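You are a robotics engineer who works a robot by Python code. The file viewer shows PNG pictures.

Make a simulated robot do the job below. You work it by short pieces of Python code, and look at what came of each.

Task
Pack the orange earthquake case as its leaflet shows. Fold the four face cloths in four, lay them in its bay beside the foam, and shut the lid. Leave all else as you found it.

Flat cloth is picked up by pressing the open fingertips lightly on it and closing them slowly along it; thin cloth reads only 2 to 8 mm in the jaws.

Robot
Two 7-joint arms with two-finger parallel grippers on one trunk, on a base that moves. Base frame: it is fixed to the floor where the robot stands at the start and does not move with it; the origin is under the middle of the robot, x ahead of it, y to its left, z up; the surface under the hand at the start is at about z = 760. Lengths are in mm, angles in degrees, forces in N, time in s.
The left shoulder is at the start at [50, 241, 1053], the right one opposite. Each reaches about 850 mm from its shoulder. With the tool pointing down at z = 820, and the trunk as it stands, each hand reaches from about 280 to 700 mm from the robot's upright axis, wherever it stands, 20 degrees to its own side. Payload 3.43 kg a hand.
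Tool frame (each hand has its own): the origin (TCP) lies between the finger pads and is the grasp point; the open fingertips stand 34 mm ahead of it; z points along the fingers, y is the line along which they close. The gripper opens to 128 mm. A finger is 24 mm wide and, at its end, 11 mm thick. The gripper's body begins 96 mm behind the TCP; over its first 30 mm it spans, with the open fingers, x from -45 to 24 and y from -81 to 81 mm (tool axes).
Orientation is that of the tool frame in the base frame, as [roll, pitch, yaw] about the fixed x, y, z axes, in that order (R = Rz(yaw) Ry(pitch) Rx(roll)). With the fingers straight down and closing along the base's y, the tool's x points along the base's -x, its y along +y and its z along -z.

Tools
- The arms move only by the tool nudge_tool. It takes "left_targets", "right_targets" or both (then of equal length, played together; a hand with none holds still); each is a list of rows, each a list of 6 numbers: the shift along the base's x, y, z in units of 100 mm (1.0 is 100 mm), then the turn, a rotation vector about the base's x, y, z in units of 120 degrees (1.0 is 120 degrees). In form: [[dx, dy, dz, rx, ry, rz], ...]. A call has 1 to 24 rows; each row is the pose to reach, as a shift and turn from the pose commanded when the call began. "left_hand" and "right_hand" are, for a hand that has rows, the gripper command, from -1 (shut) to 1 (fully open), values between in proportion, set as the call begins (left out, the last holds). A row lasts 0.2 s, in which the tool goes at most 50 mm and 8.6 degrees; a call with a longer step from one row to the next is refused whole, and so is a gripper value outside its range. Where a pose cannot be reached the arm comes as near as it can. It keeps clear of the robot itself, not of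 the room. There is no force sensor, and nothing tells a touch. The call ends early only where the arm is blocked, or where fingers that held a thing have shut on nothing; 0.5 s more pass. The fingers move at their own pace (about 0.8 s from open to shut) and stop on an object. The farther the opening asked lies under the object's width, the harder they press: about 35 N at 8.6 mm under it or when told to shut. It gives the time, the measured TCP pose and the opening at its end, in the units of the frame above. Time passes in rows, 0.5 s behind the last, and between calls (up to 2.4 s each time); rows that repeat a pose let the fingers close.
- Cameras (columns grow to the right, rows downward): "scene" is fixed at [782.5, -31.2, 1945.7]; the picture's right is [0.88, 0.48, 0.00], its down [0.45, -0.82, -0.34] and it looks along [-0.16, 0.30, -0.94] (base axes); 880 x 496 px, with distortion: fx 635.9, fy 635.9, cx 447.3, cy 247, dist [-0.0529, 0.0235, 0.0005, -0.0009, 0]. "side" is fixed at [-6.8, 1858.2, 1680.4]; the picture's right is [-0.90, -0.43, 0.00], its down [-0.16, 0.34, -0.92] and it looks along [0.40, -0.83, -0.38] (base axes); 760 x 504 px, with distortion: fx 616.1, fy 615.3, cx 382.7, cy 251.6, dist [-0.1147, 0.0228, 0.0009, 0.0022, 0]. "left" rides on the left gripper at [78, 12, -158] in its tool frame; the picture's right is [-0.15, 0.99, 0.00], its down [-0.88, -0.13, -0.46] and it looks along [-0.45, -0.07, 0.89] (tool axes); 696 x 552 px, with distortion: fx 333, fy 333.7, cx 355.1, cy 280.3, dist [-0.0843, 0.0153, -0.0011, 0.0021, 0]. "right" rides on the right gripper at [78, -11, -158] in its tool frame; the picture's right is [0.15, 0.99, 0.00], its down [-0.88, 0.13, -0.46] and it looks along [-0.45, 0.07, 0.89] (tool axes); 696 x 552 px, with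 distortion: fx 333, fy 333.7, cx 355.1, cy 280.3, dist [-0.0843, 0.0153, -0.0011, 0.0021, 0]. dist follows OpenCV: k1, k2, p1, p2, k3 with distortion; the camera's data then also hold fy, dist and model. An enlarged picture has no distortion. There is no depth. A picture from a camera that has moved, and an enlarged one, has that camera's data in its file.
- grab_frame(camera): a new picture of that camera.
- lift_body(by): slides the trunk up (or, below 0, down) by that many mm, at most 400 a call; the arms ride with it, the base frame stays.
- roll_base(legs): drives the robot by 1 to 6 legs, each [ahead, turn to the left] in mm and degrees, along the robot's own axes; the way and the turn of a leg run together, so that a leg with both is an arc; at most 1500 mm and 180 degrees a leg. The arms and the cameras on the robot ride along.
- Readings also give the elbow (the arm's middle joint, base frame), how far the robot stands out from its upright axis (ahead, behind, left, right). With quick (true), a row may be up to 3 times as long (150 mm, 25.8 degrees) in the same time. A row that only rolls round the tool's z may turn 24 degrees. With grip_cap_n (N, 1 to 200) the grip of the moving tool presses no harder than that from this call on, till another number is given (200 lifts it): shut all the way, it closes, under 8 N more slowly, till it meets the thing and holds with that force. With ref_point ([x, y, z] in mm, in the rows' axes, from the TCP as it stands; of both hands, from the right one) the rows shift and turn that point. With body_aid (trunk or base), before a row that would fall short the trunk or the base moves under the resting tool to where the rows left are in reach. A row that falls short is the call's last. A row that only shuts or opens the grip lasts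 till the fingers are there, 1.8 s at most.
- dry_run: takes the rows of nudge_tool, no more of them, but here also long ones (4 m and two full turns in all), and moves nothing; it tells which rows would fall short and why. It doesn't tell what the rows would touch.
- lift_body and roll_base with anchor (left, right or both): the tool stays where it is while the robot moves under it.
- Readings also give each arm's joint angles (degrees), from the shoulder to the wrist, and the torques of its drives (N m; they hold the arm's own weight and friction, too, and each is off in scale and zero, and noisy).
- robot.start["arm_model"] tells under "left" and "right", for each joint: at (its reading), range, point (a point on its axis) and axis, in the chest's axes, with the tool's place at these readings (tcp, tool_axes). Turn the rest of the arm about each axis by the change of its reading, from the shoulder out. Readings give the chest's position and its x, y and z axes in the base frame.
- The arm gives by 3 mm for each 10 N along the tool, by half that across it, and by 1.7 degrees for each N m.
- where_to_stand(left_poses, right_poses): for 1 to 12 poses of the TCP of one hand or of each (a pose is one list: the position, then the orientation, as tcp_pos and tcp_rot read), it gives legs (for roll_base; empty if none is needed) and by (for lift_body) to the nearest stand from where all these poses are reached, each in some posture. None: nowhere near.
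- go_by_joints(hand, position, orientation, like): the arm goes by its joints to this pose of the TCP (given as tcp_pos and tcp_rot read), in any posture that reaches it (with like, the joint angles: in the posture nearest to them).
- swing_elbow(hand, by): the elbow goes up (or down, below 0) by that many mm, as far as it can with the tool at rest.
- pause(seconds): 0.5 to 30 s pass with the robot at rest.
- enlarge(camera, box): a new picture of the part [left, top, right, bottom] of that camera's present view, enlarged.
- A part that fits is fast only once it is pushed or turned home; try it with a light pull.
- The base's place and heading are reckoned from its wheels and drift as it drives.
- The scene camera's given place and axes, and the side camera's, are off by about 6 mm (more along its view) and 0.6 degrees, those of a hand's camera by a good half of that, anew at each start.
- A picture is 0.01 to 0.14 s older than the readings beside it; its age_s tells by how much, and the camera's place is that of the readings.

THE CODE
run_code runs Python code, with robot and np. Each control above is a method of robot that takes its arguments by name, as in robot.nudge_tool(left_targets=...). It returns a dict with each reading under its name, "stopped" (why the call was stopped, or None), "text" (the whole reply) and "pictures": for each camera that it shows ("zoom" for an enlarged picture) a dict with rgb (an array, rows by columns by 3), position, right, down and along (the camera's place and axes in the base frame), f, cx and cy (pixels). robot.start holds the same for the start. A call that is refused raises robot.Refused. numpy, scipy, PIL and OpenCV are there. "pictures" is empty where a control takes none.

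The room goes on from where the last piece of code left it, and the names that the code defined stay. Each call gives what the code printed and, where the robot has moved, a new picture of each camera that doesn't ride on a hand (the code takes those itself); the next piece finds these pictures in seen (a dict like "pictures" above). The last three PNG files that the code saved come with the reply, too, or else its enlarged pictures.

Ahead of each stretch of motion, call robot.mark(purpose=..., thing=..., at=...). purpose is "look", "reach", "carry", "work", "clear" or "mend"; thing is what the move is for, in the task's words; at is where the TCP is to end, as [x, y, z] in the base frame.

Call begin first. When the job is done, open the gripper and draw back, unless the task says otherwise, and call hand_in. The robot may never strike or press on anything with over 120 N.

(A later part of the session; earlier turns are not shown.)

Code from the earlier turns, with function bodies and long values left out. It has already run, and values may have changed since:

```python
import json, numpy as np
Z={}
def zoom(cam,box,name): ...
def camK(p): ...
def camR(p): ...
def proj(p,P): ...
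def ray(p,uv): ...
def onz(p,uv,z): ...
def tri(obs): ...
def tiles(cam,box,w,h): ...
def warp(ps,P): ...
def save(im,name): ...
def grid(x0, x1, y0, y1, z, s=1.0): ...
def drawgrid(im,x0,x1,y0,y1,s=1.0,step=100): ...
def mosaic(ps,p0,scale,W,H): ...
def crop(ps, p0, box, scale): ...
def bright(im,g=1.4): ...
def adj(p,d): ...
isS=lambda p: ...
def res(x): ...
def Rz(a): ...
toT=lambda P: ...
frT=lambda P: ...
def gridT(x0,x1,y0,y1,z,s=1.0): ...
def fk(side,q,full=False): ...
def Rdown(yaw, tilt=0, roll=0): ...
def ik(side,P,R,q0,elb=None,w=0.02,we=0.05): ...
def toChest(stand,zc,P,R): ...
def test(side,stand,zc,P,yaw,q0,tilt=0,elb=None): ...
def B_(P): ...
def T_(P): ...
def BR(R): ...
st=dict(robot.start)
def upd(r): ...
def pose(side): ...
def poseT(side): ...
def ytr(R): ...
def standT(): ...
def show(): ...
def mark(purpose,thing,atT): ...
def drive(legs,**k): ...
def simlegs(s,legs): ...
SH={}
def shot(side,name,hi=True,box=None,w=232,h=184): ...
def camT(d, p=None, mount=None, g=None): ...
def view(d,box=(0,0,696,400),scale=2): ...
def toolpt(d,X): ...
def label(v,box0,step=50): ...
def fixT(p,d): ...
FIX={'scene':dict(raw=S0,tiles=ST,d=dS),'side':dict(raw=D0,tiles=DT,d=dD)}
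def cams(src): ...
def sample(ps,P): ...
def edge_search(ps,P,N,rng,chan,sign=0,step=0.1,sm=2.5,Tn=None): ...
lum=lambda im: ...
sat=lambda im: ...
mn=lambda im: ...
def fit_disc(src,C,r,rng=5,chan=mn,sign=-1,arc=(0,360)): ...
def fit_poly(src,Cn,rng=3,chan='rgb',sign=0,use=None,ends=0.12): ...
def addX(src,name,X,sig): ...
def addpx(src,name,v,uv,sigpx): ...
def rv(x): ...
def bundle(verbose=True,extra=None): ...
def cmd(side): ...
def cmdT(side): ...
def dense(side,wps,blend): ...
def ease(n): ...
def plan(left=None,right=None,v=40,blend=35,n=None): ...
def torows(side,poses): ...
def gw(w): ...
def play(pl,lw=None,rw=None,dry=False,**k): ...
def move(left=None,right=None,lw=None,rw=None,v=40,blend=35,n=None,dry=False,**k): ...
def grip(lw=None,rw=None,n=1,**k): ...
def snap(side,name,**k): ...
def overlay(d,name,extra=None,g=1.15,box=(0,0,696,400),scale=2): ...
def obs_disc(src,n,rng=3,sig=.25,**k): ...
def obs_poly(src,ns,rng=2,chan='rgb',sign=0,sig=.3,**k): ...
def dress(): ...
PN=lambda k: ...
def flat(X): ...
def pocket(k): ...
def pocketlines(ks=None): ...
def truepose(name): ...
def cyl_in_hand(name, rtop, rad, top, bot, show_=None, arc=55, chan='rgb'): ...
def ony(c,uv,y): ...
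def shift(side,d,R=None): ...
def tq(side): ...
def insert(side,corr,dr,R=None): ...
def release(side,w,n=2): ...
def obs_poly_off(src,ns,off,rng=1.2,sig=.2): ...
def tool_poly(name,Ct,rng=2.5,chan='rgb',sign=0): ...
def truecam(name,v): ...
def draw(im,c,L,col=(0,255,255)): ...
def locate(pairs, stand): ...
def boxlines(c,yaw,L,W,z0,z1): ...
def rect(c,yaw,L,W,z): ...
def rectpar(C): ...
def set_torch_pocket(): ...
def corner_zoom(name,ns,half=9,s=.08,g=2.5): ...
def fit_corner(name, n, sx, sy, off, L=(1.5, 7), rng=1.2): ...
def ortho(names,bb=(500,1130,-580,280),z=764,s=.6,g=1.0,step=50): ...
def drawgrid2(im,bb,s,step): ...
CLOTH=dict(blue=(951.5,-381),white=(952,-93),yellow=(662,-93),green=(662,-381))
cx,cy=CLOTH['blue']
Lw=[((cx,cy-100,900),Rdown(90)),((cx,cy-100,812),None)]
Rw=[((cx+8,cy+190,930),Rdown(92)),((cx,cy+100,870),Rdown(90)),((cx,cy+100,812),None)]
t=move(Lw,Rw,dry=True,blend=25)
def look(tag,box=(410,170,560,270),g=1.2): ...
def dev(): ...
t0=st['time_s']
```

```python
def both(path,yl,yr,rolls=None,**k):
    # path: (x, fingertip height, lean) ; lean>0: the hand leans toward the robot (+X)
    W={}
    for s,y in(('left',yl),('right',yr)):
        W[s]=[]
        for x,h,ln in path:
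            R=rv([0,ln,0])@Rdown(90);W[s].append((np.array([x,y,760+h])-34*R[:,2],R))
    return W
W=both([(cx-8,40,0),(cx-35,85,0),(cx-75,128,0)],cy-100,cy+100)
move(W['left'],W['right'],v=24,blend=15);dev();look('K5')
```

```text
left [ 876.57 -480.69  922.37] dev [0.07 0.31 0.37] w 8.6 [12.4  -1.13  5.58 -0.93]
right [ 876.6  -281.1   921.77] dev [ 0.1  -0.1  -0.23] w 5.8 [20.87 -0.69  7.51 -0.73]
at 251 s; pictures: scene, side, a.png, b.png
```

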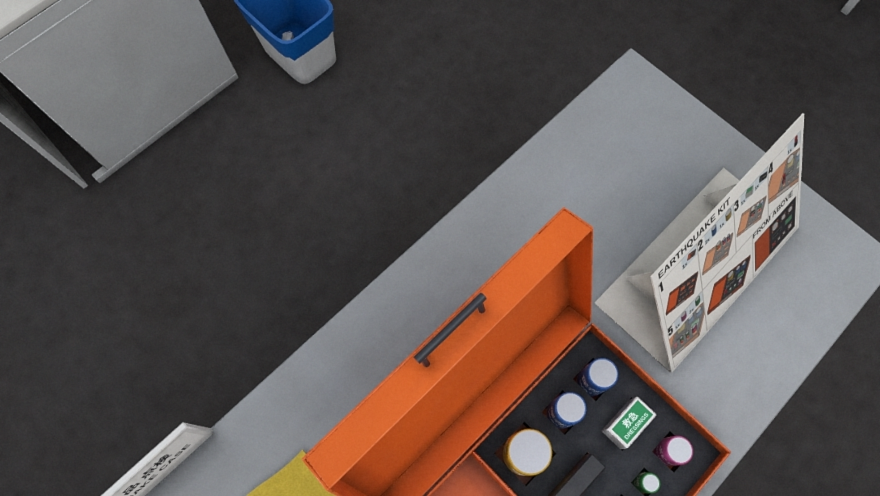

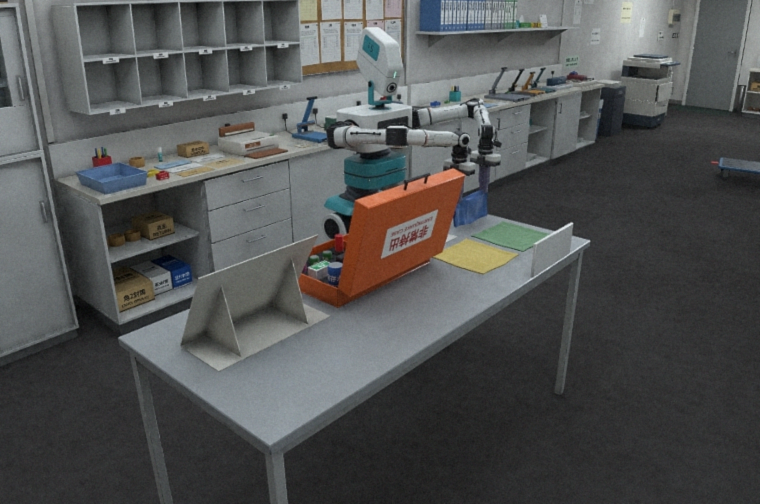

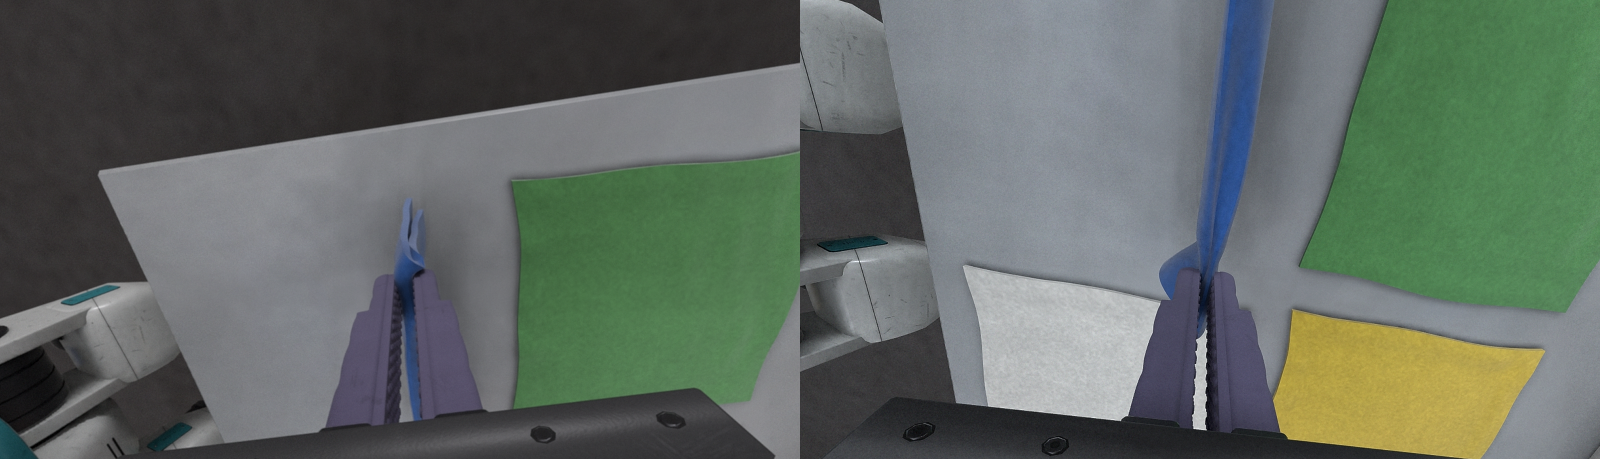

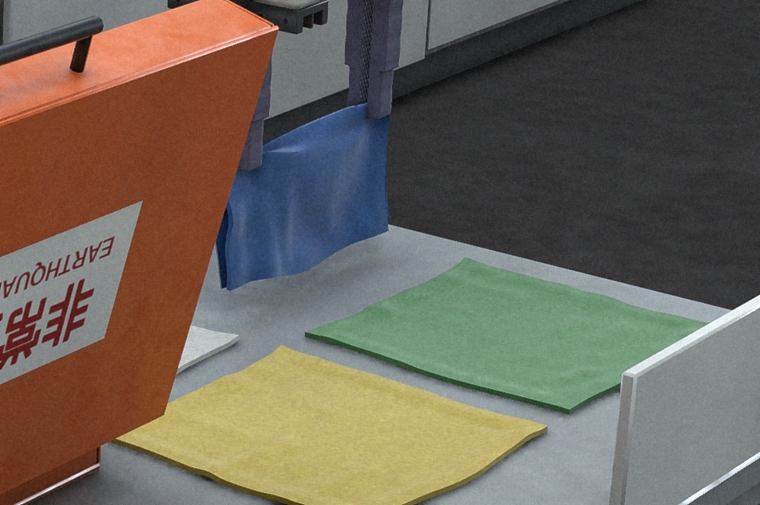

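```python
W=both([(876,112,6),(930,64,16),(988,16,24)],cy-100,cy+100)
t=move(W['left'],W['right'],v=22,blend=10,dry=True)
if 'every row' in t:
    move(W['left'],W['right'],v=22,blend=10);dev();show();look('K6')
```

```text
dry 10 every row is in reach
left [1001.77 -480.23  806.67] dev [-0.06  0.77 -0.39] w 7.2 [7.42 0.98 3.77 2.2 ]
right [1001.65 -281.35  806.67] dev [-0.18 -0.35 -0.39] w 5.6 [15.21 -1.06  6.98  0.8 ]
t 254.0 stopped None stand [1334.76 -228.82  179.85] 1163.674524962886
left [1001.77 -480.23  806.67] [89.97  0.1  24.1 ] w 7.2 q [  84.   68. -124.  142.   30.  -68.    1.] elb [1156. -752. 1139.]
right [1001.65 -281.35  806.67] [89.97 -0.1  23.9 ] w 5.6 q [  92.   -8. -119.  112. -120.   75.   38.] elb [ 980.  -45. 1167.]
at 254 s; pictures: scene, side, a.png, b.png
```

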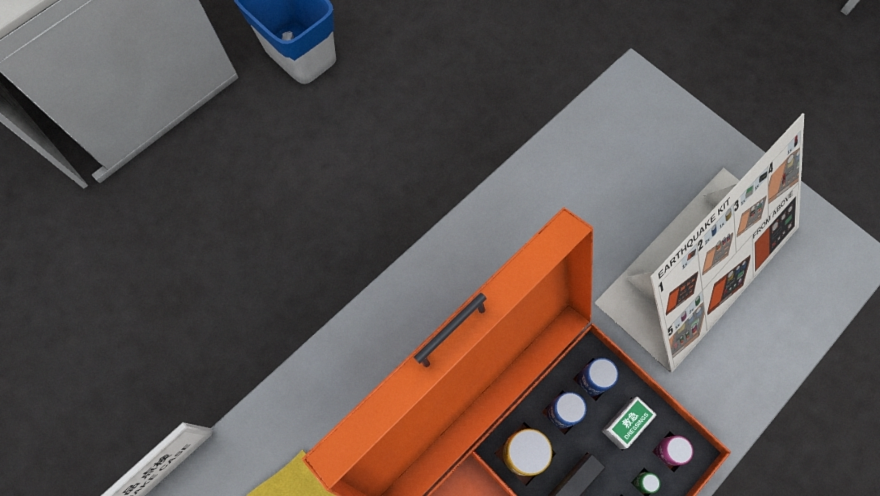

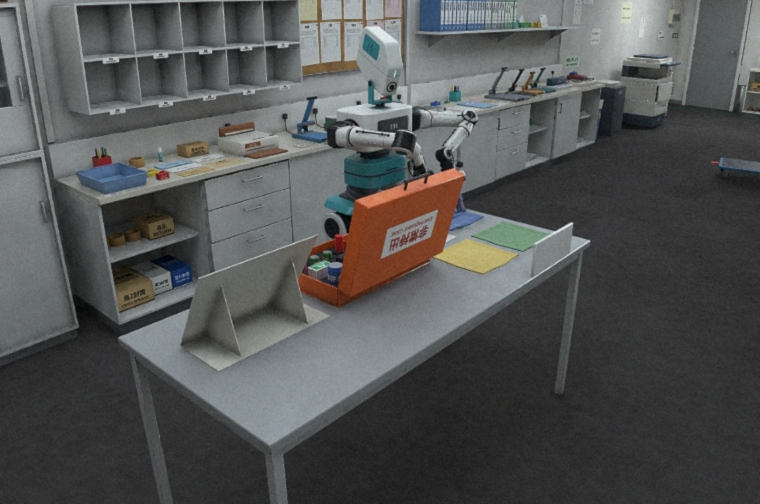

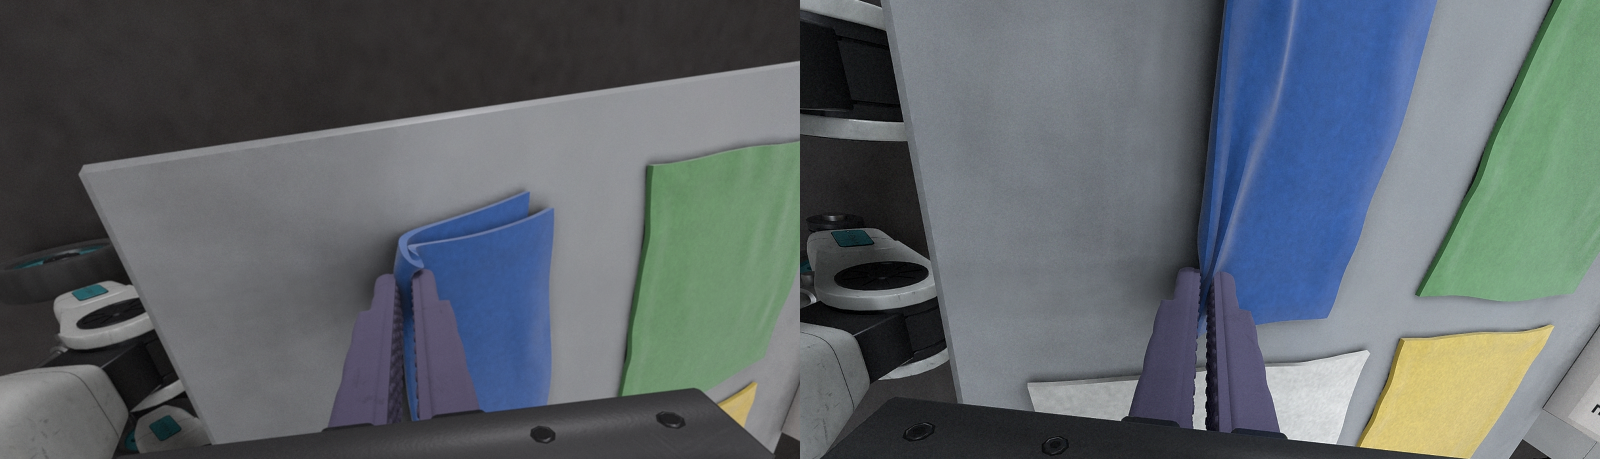

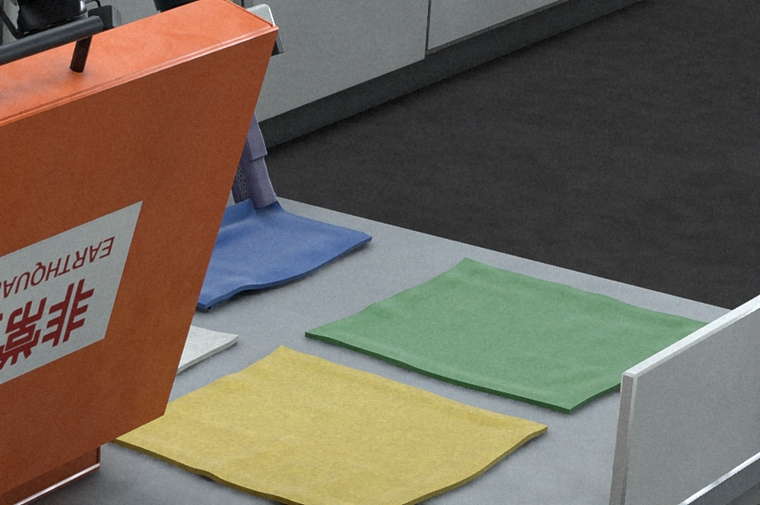

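```python
def seq(*pls):
    return {s:sum([p[s] for p in pls],[]) for s in pls[0]}
def rowsT(side,wps): return [(B_(p),BR(R)) for p,R in wps]
mark('clear','blue face cloth',(1010,cy+100,880))
W=both([(989,16,24),(994,17,22),(1002,19,20),(1010,24,17),(1016,42,12),(1014,70,6),(1000,100,0)],cy-100,cy+100)
pl={s:rowsT(s,W[s]) for s in W}
t=play(pl,dry=True)
if 'every row' in t:
    play(pl,lw=34,rw=34);dev();look('K7')
    o=ortho(['K7L','K7R'],(780,1130,-580,-180),769,.5);save(np.hstack(o),'c.png')
```

```text
dry 7 every row is in reach
left [ 999.94 -481.06  894.07] dev [-0.06 -0.06  0.07] w 34.2 [ 8.32 -1.8   4.95  0.28]
right [ 999.51 -281.12  894.17] dev [-0.49 -0.12  0.17] w 33.7 [16.73 -1.45  7.79 -0.03]
at 256 s; pictures: scene, side, a.png, b.png, c.png
```

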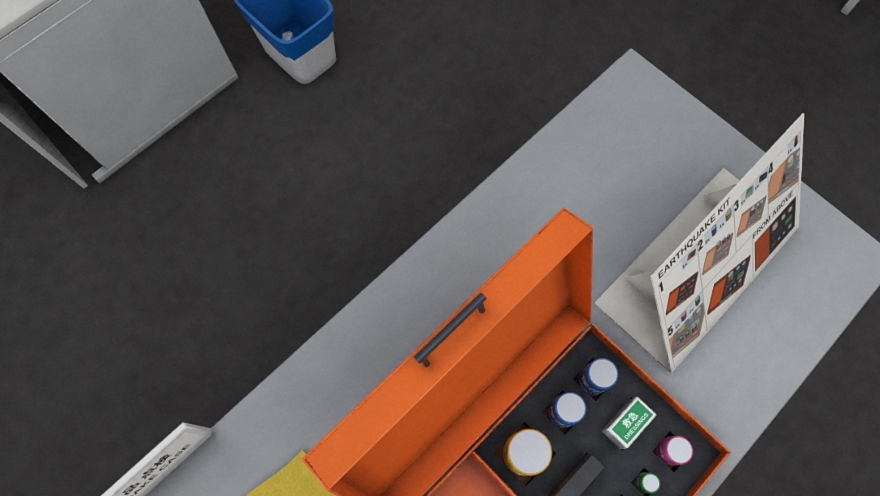

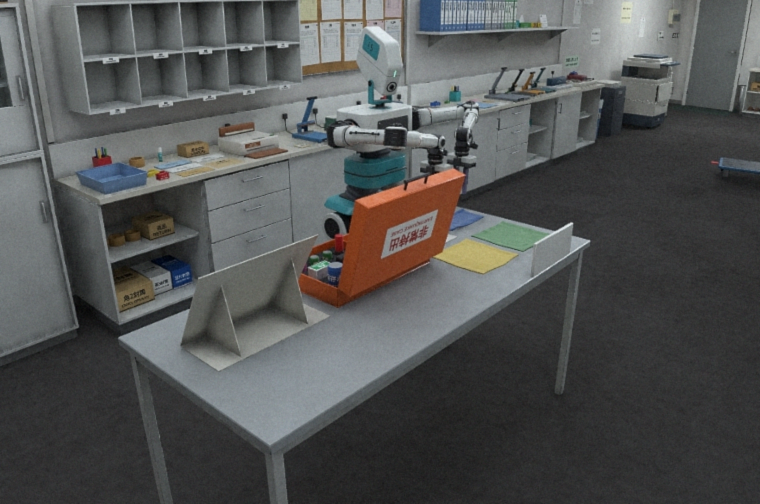

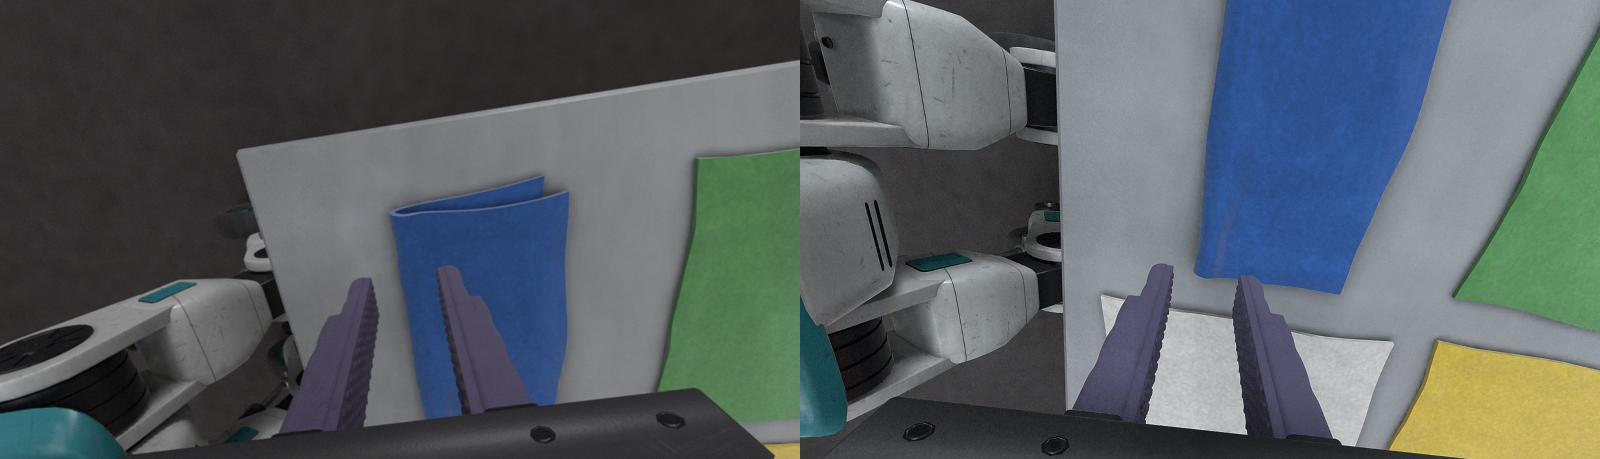

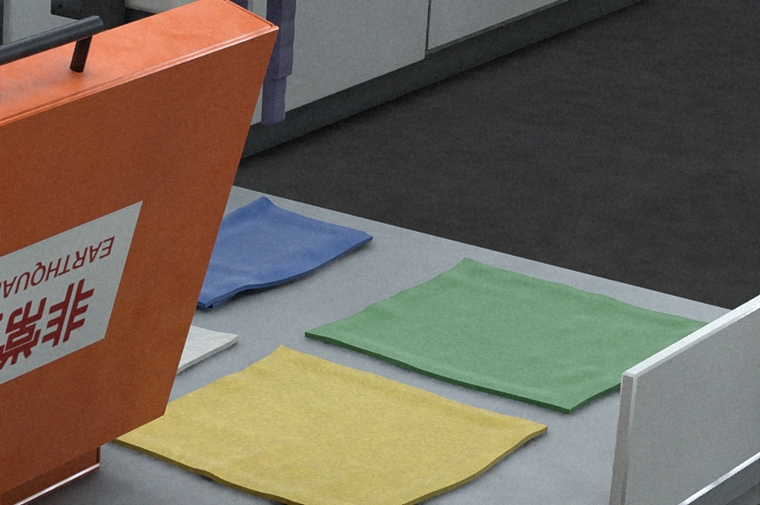

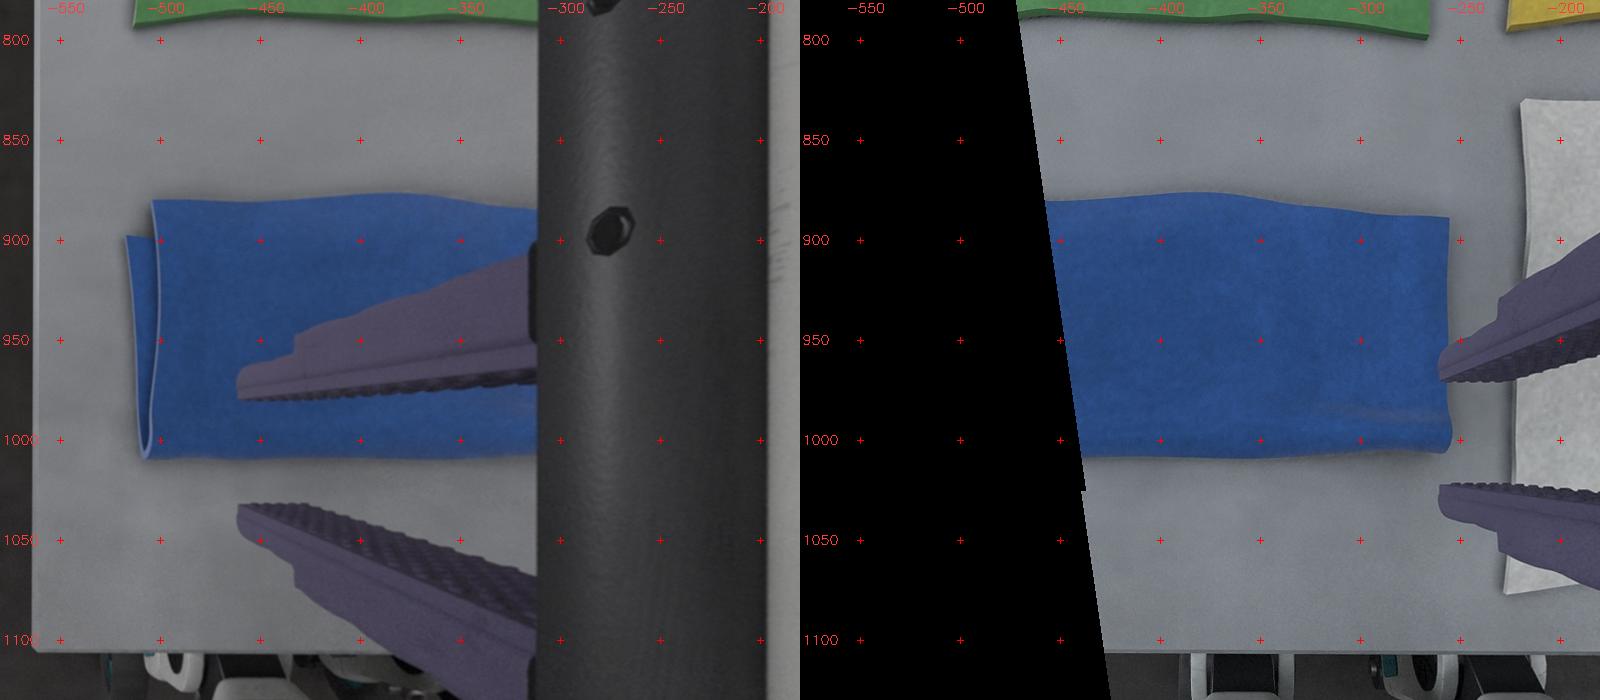

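```python
px,py=950,-383
Rw=[((975,-325,880),Rdown(140)),((px,py,835),Rdown(180)),((px,py,812),None)]
Lw=[((990,-560,925),Rdown(110)),((985,-620,940),Rdown(125))]
pl=plan(Lw,Rw,blend=15);print(min(np.linalg.norm(l[0]-r[0]) for l,r in zip(pl['left'],pl['right'])))
t=play(pl,dry=True)
if 'every row' in t:
    mark('reach','blue face cloth',(px,py,798))
    play(pl,rw=60);move(right=[((px,py,797),None)],n=2);dev();show();look('K8')
```

```text
202.3971526583599
dry 14 every row is in reach
off by right [-0.2   0.05  3.37]
left [ 985.05 -619.1   940.57] dev [0.05 0.9  0.57] w 34.2 [ 6.35 -3.94  5.51 -0.25]
right [ 949.8  -383.03  800.37] dev [-0.2  -0.03  3.37] w 59.6 [12.91 -2.66  4.81  0.32]
t 260.4 stopped None stand [1335.37 -228.47  179.85] 1163.874524962886
left [ 985.05 -619.1   940.57] [124.77   0.1   -0.1 ] w 34.2 q [ 106.   86. -104.  121.   92.  -91.  -20.] elb [1240. -777. 1171.]
right [ 949.8  -383.03  800.37] [-179.93   -0.      0.1 ] w 59.6 q [  82.  -18. -107.   66.  -91.   74.  -96.] elb [ 999.  -99. 1119.]
at 260 s; pictures: scene, side, a.png, b.png
```

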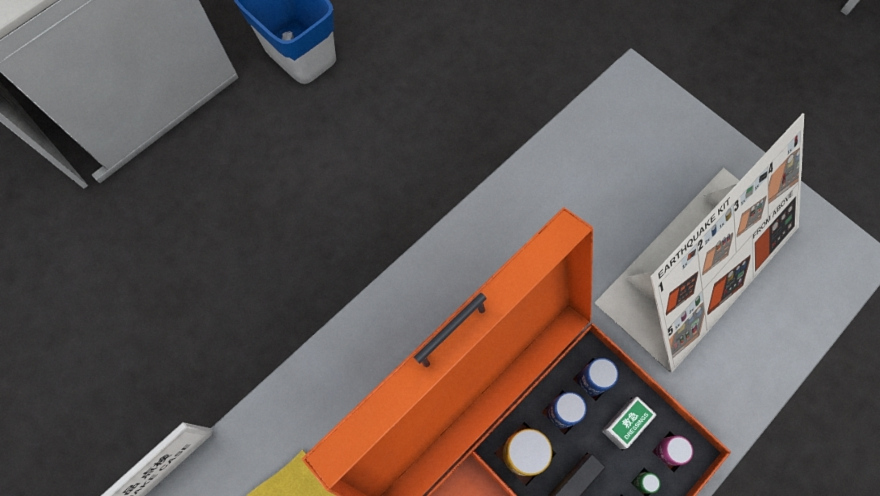

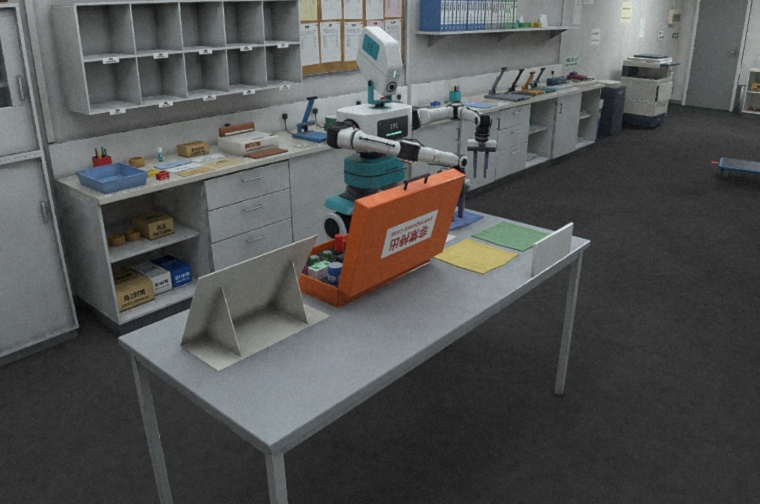

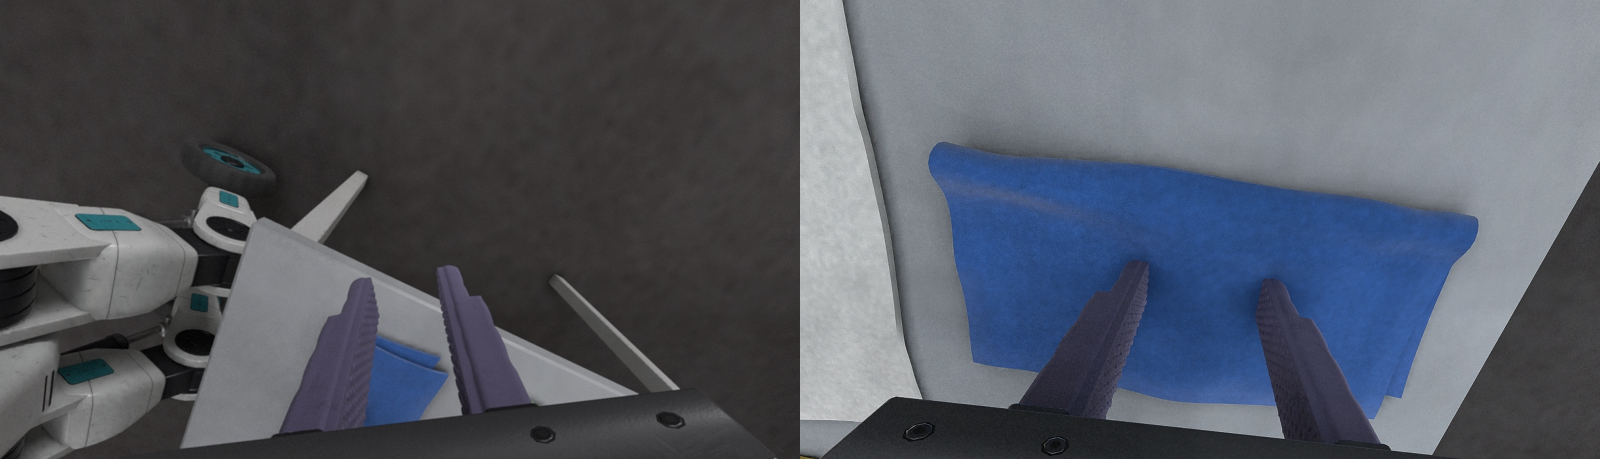

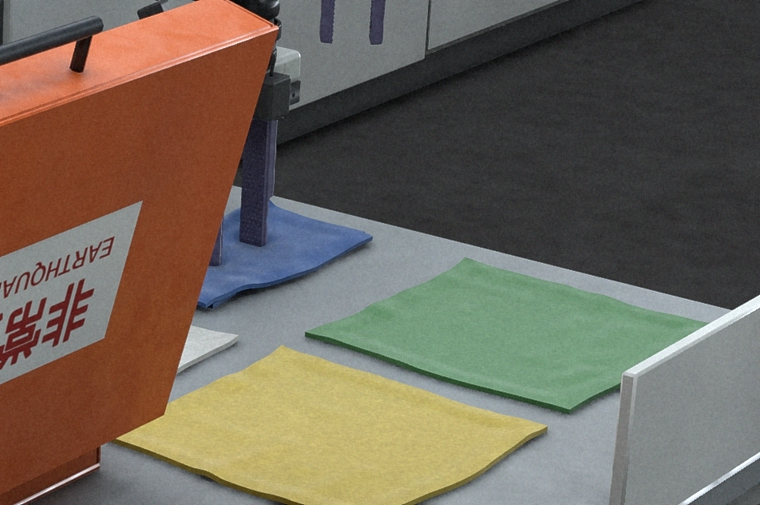

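```python
mark('work','blue face cloth',(px,py,800))
t0=st['time_s'];r=grip(rw=0,grip_cap_n=25);print(st['time_s']-t0);dev();look('K9')
z=robot.enlarge(camera='right',box=[220,90,500,330])['pictures']['zoom'];save(bright(z['rgb'],1.3),'c.png')
```

```text
off by right [-0.1  -0.35  3.57]
2.900000000000034
left [ 985.12 -619.29  940.37] dev [0.12 0.71 0.37] w 34.2 [ 6.77 -3.4   5.76 -0.52]
right [ 950.04 -383.37  800.57] dev [ 0.04 -0.37  3.57] w 10.4 [13.57 -1.61  4.41 -0.3 ]
at 263 s; pictures: scene, side, a.png, b.png, c.png
```

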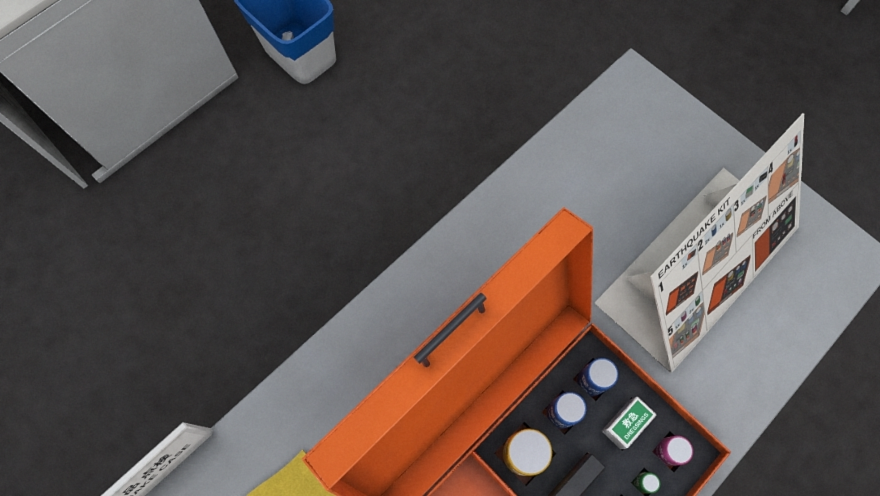

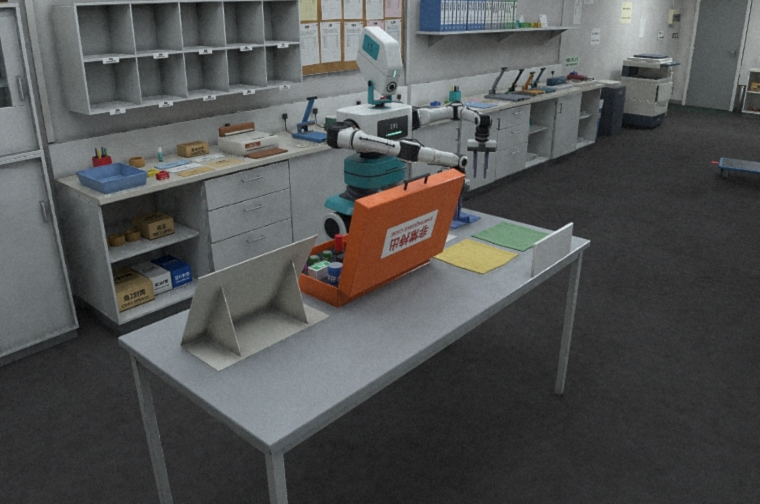

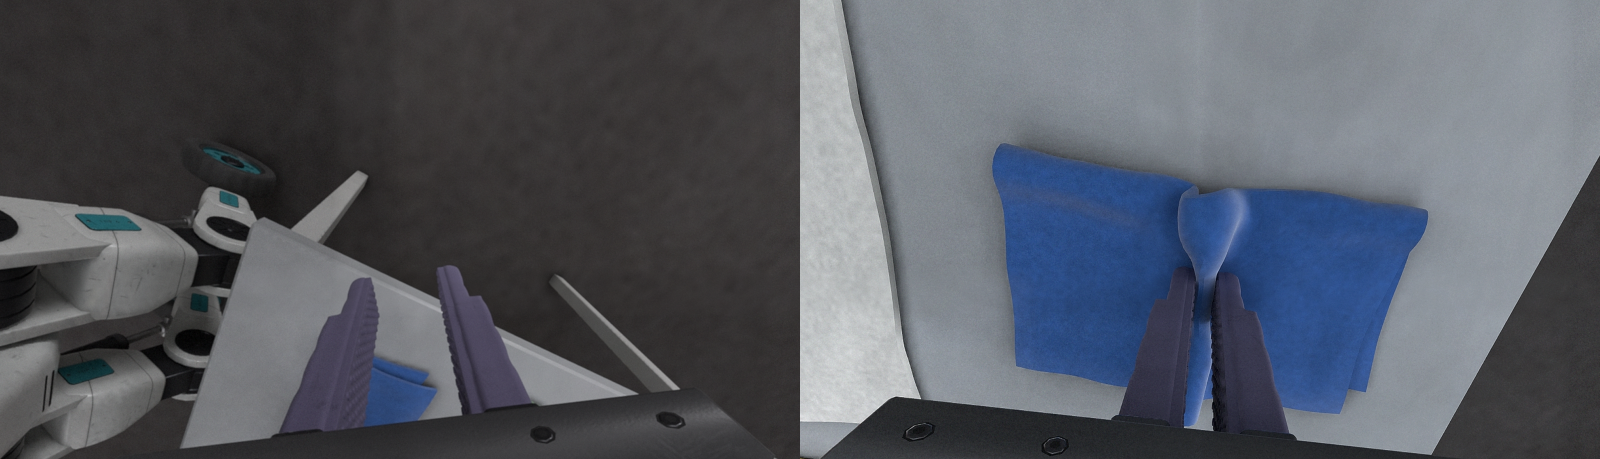

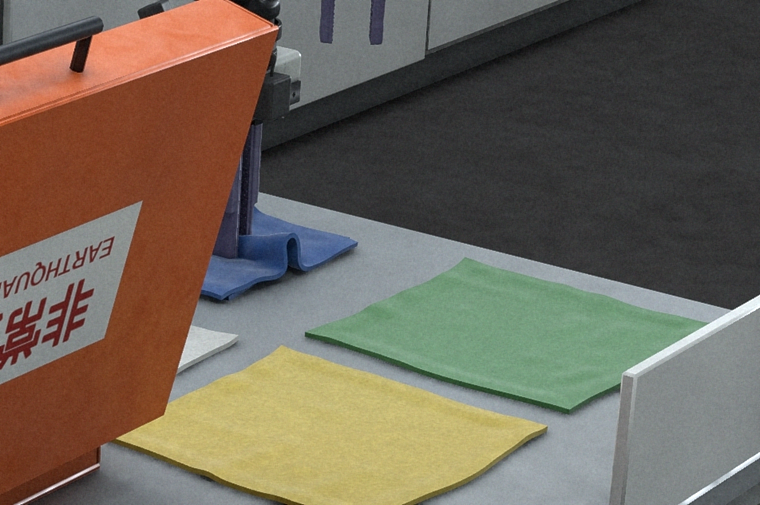

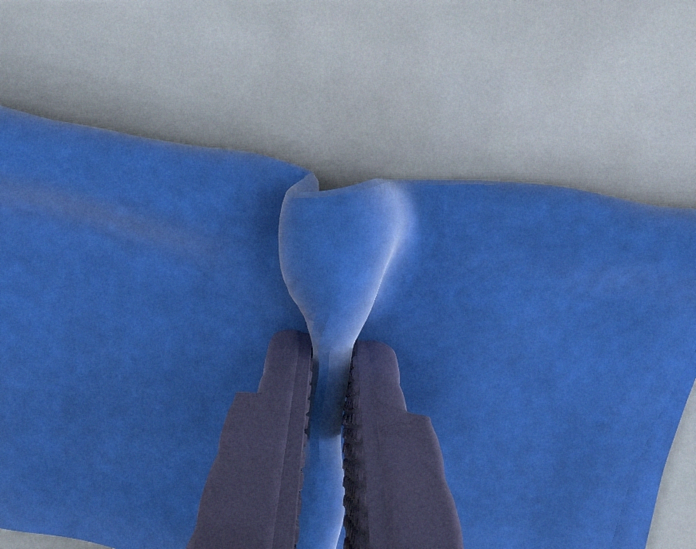

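```python
mark('carry','blue face cloth',(880,162,815))
move(right=[((px,py,860),None),((px-25,py+8,945),None)],v=24,blend=15);dev();look('K10',box=(420,160,530,250))
z=robot.enlarge(camera='right',box=[220,90,500,330])['pictures']['zoom'];save(bright(z['rgb'],1.3),'c.png')
```

```text
left [ 984.84 -619.4   940.17] dev [-0.16  0.6   0.17] w 34.2 [ 6.93 -3.69  5.64 -0.34]
right [ 924.63 -375.13  945.07] dev [-0.37 -0.13  0.07] w 9.5 [17.74 -0.17  8.13 -0.51]
at 268 s; pictures: scene, side, a.png, b.png, c.png
```

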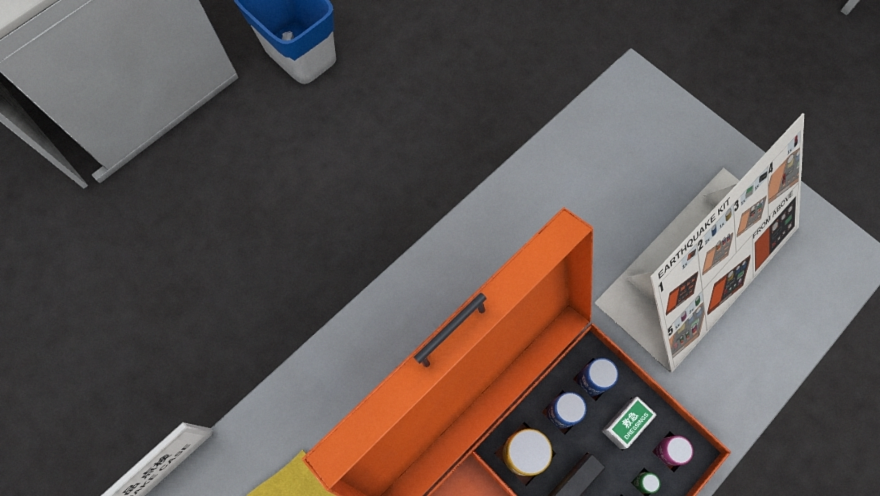

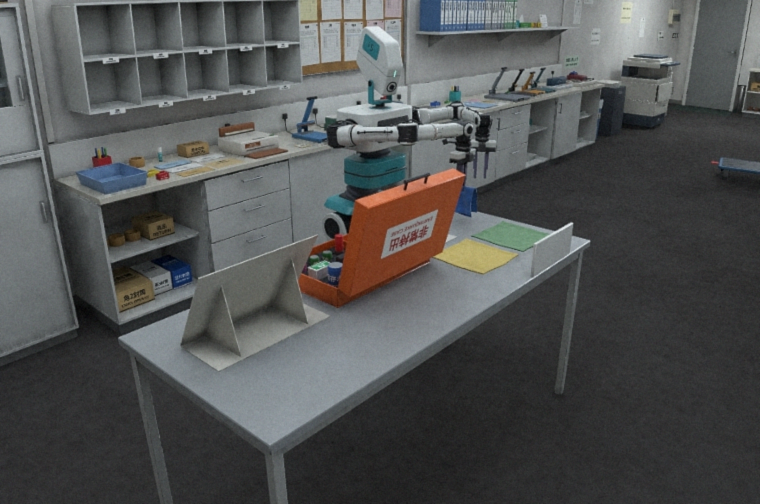

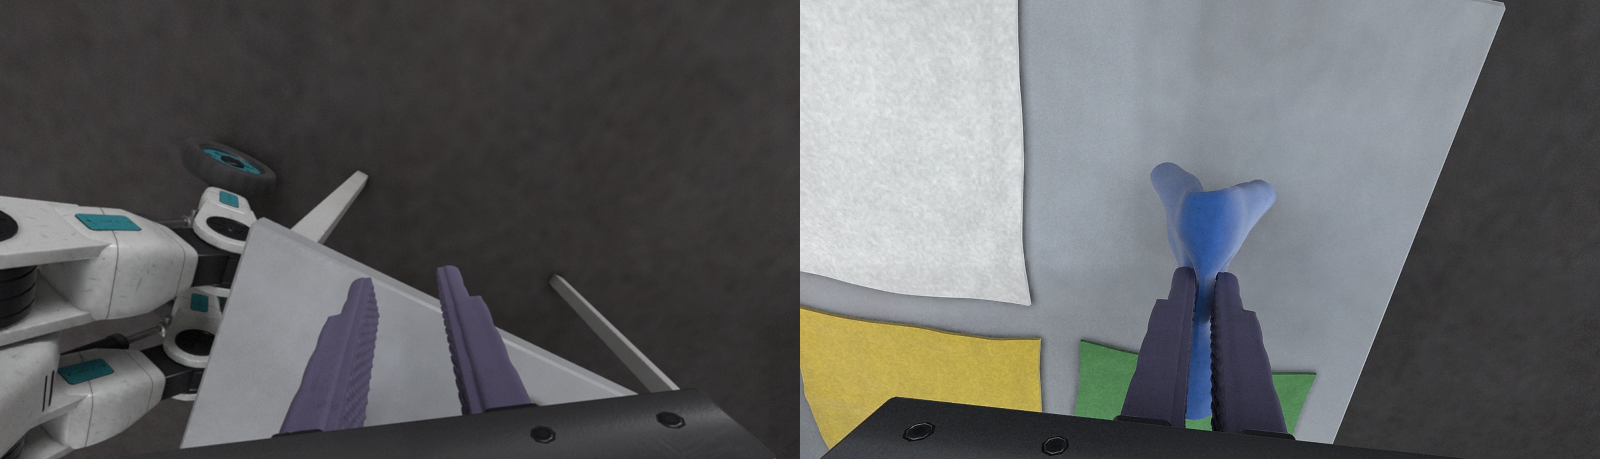

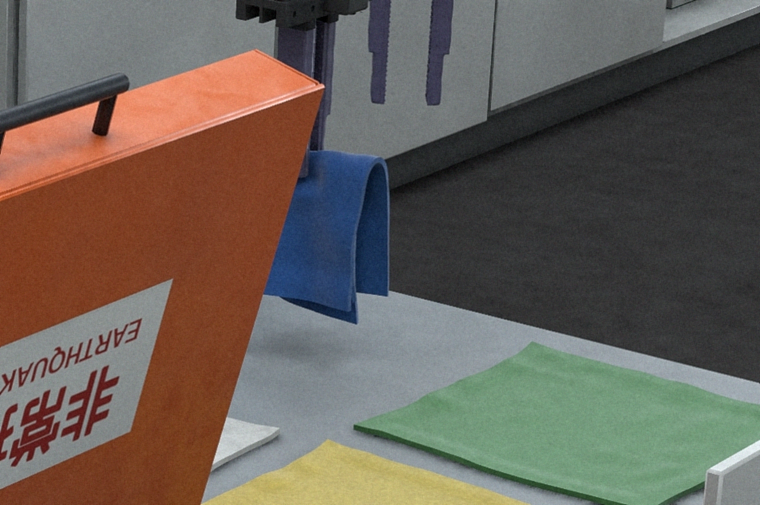

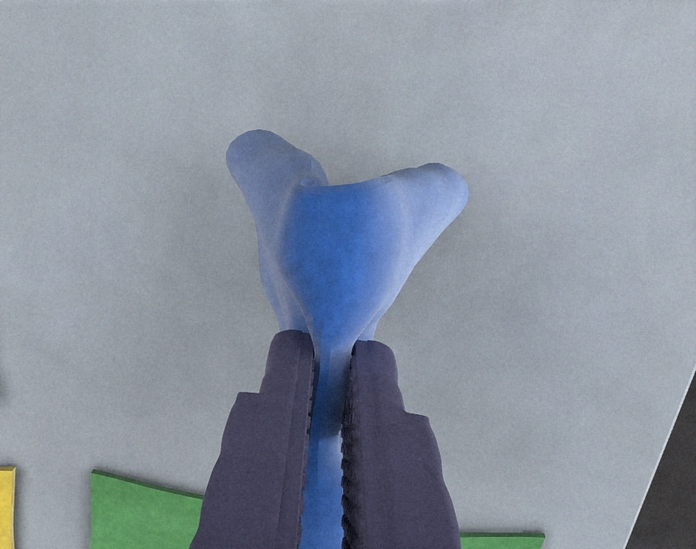

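```python
zc=fixT(Z['K10'],FIX['side']['d'])
p,R=poseT('right');print('tip px',proj(zc,p+34*R[:,2]),p)
def onx(c,uv,x):
    D=ray(c,uv)[0];return c['position']+D*(x-c['position'][0])/D[0]
for uv,y in(((357,323),-360),((349,310),-355),((388,295),-395),((378,158),-378)): print(ony(zc,uv,y),onx(zc,uv,p[0]-62))
c=camT(SH['K10R'],SH['K10R']['v'])
for uv in((365,168),(472,188),(410,192)):
    print([ (onz(c,uv,z)-p).round(0).tolist() for z in(811,925)])
```

```text
tip px [306.07 166.53] [ 924.63 -375.13  945.07]
[ 860.11 -360.    800.49] [ 862.63 -363.92  798.89]
[ 864.89 -355.    811.41] [ 862.63 -351.51  812.83]
[ 855.5  -395.    815.57] [ 862.63 -406.32  811.08]
[ 861.15 -378.    929.68] [ 862.63 -380.31  928.88]
[[48.0, 36.0, -134.0], [60.0, 26.0, -20.0]]
[[46.0, -41.0, -134.0], [59.0, -22.0, -20.0]]
[[37.0, 3.0, -134.0], [53.0, 5.0, -20.0]]
at 268 s; pictures: none, as the robot has not moved
```

```python
def tipsY(x,path,yaw=180):
    out=[]
    for w in path:
        y,z,ln=w[:3];R=rv([-ln,0,0])@Rdown(yaw);out.append((np.array([w[3] if len(w)>3 else x,y,z])-34*R[:,2],R))
    return out
XB=838
W1=tipsY(XB,[(-200,912,0,875),(-40,895,4)]);W2=tipsY(XB,[(75,882,10),(150,850,14),(184,816,14),(200,787,11)])
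pl1=plan(right=W1+W2,v=34,blend=15)
t=play(pl1,dry=True)
if 'every row' in t:
    play(pl1);dev();show();look('K11')
    z=robot.enlarge(camera='right',box=[170,60,530,350])['pictures']['zoom'];save(bright(z['rgb'],1.3),'b.png')
```

```text
dry 20 right hand would fall short: row 20 (row 20: joint 7 at its end (1 is at the shoulder); short by 7.0 mm and 1.0 degrees; another posture of the arm reaches the last pose; with body_aid the robot looks for a place from which the rows are in reach)
at 268 s; pictures: scene, side
```

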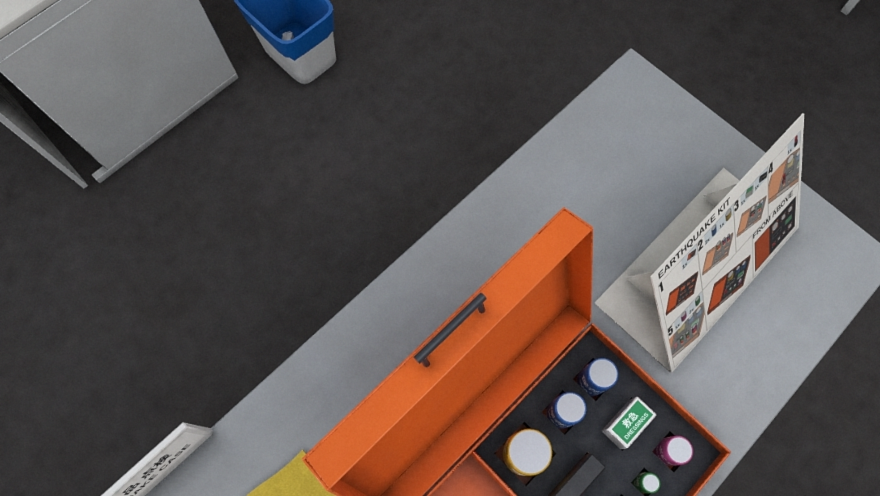

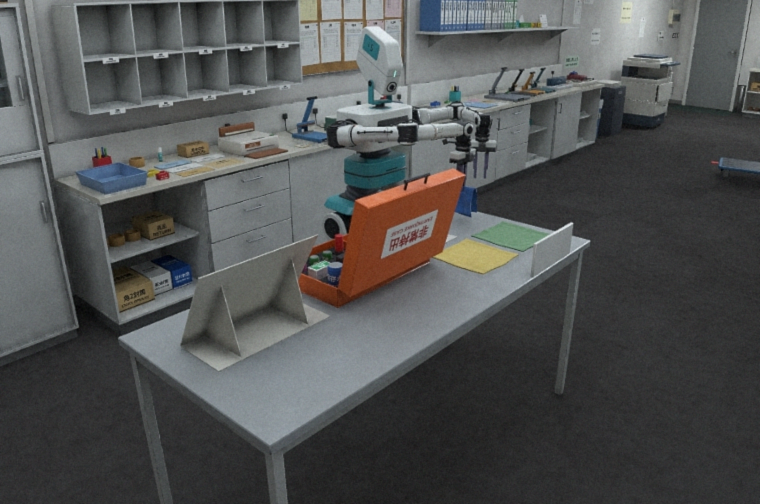

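```python
for yw in(177,175,173,170):
    W=tipsY(XB,[(-200,912,0,875),(-40,895,4),(75,882,10),(150,850,13),(184,816,13),(200,787,11)],yw)
    Wx=W+tipsY(XB,[(204,800,9),(195,880,4)],yw)
    t=move(right=Wx,v=34,blend=15,dry=True)
    if 'every row' in t: break
print(yw)
if 'every row' in t:
    move(right=W,v=34,blend=15);dev();show();look('K11')
    z=robot.enlarge(camera='right',box=[170,60,530,350])['pictures']['zoom'];save(bright(z['rgb'],1.3),'b.png')
```

```text
dry 23 every row is in reach
177
left [ 984.93 -619.9   939.97] dev [-0.07  0.1  -0.03] w 34.2 [ 6.84 -4.09  5.37 -0.16]
right [837.8  206.05 820.27] dev [-0.2  -0.44 -0.1 ] w 9.5 [15.21  0.13  7.34  0.14]
t 271.9 stopped None stand [1334.93 -228.96  179.86] 1162.5745249628858
left [ 984.93 -619.9   939.97] [124.77   0.1   -0.1 ] w 34.2 q [ 106.   86. -104.  121.   92.  -91.  -20.] elb [1241. -777. 1170.]
right [837.8  206.05 820.27] [176.97  -0.7   10.9 ] w 9.5 q [  80.   62.  -97.   71.  -78.   73. -171.] elb [1125.  277. 1133.]
at 272 s; pictures: scene, side, a.png, b.png
```

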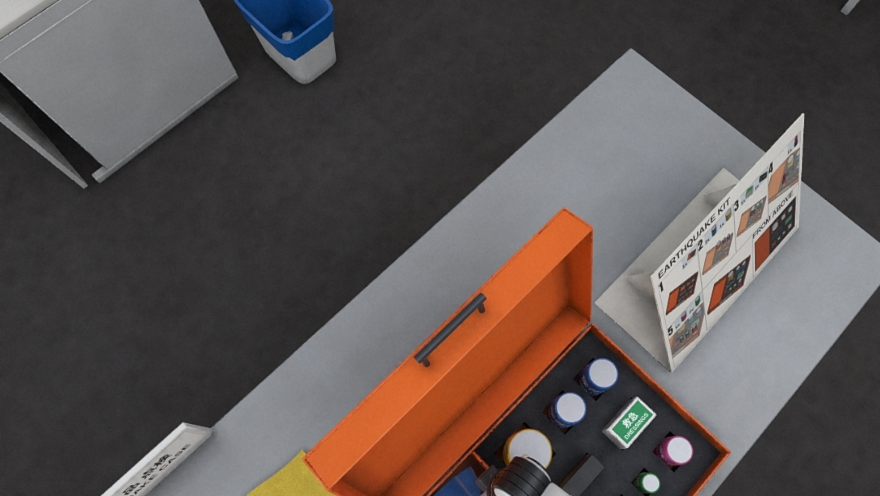

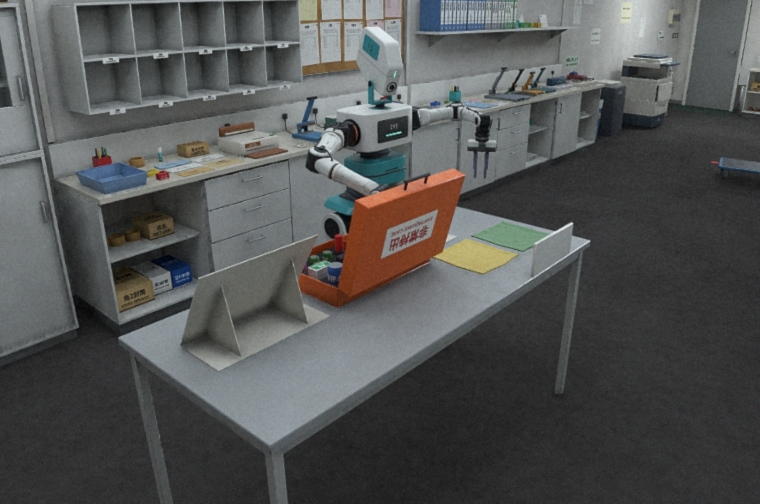

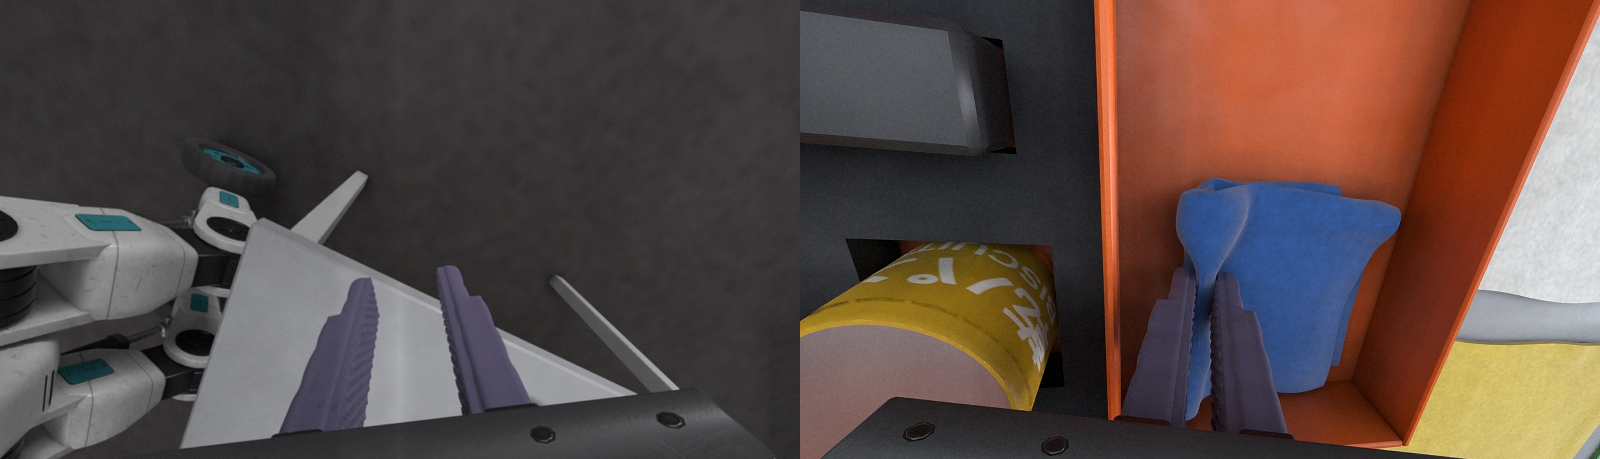

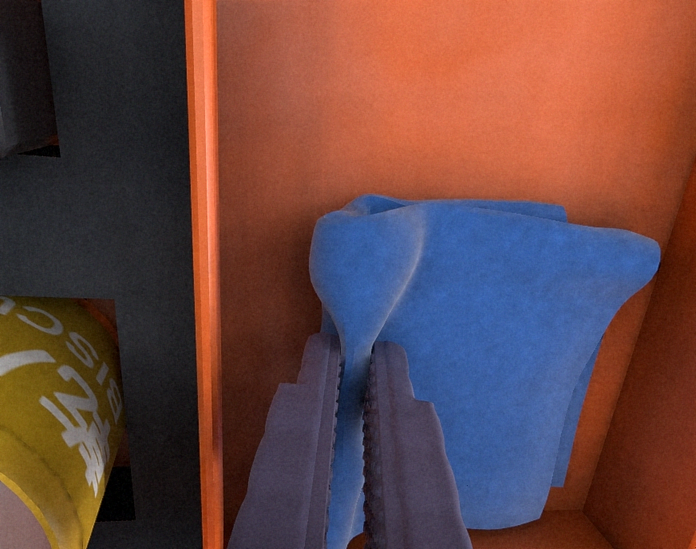

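```python
mark('clear','blue face cloth',(880,170,915))
W=tipsY(XB,[(201,787,11),(206,789,10),(212,794,9),(217,805,7),(218,828,4),(205,862,0,850)],175)+[((875,175,925),Rdown(168))]
pl={'right':rowsT('right',W)}
t=play(pl,dry=True)
if 'every row' in t:
    play(pl,rw=22);dev();look('K12')
    z=robot.enlarge(camera='right',box=[200,120,560,400])['pictures']['zoom'];save(bright(z['rgb'],1.3),'b.png')
    z=robot.enlarge(camera='scene',box=[400,420,540,496])['pictures']['zoom'];save(bright(z['rgb'],1.5),'c.png')
```

```text
dry 7 every row is in reach
left [ 984.64 -619.69  939.77] dev [-0.36  0.31 -0.23] w 34.2 [ 7.08 -2.89  5.84 -0.19]
right [874.74 175.7  924.57] dev [-0.26  0.7  -0.43] w 21.4 [14.2  -2.52  8.62 -0.29]
at 274 s; pictures: scene, side, a.png, b.png, c.png
```

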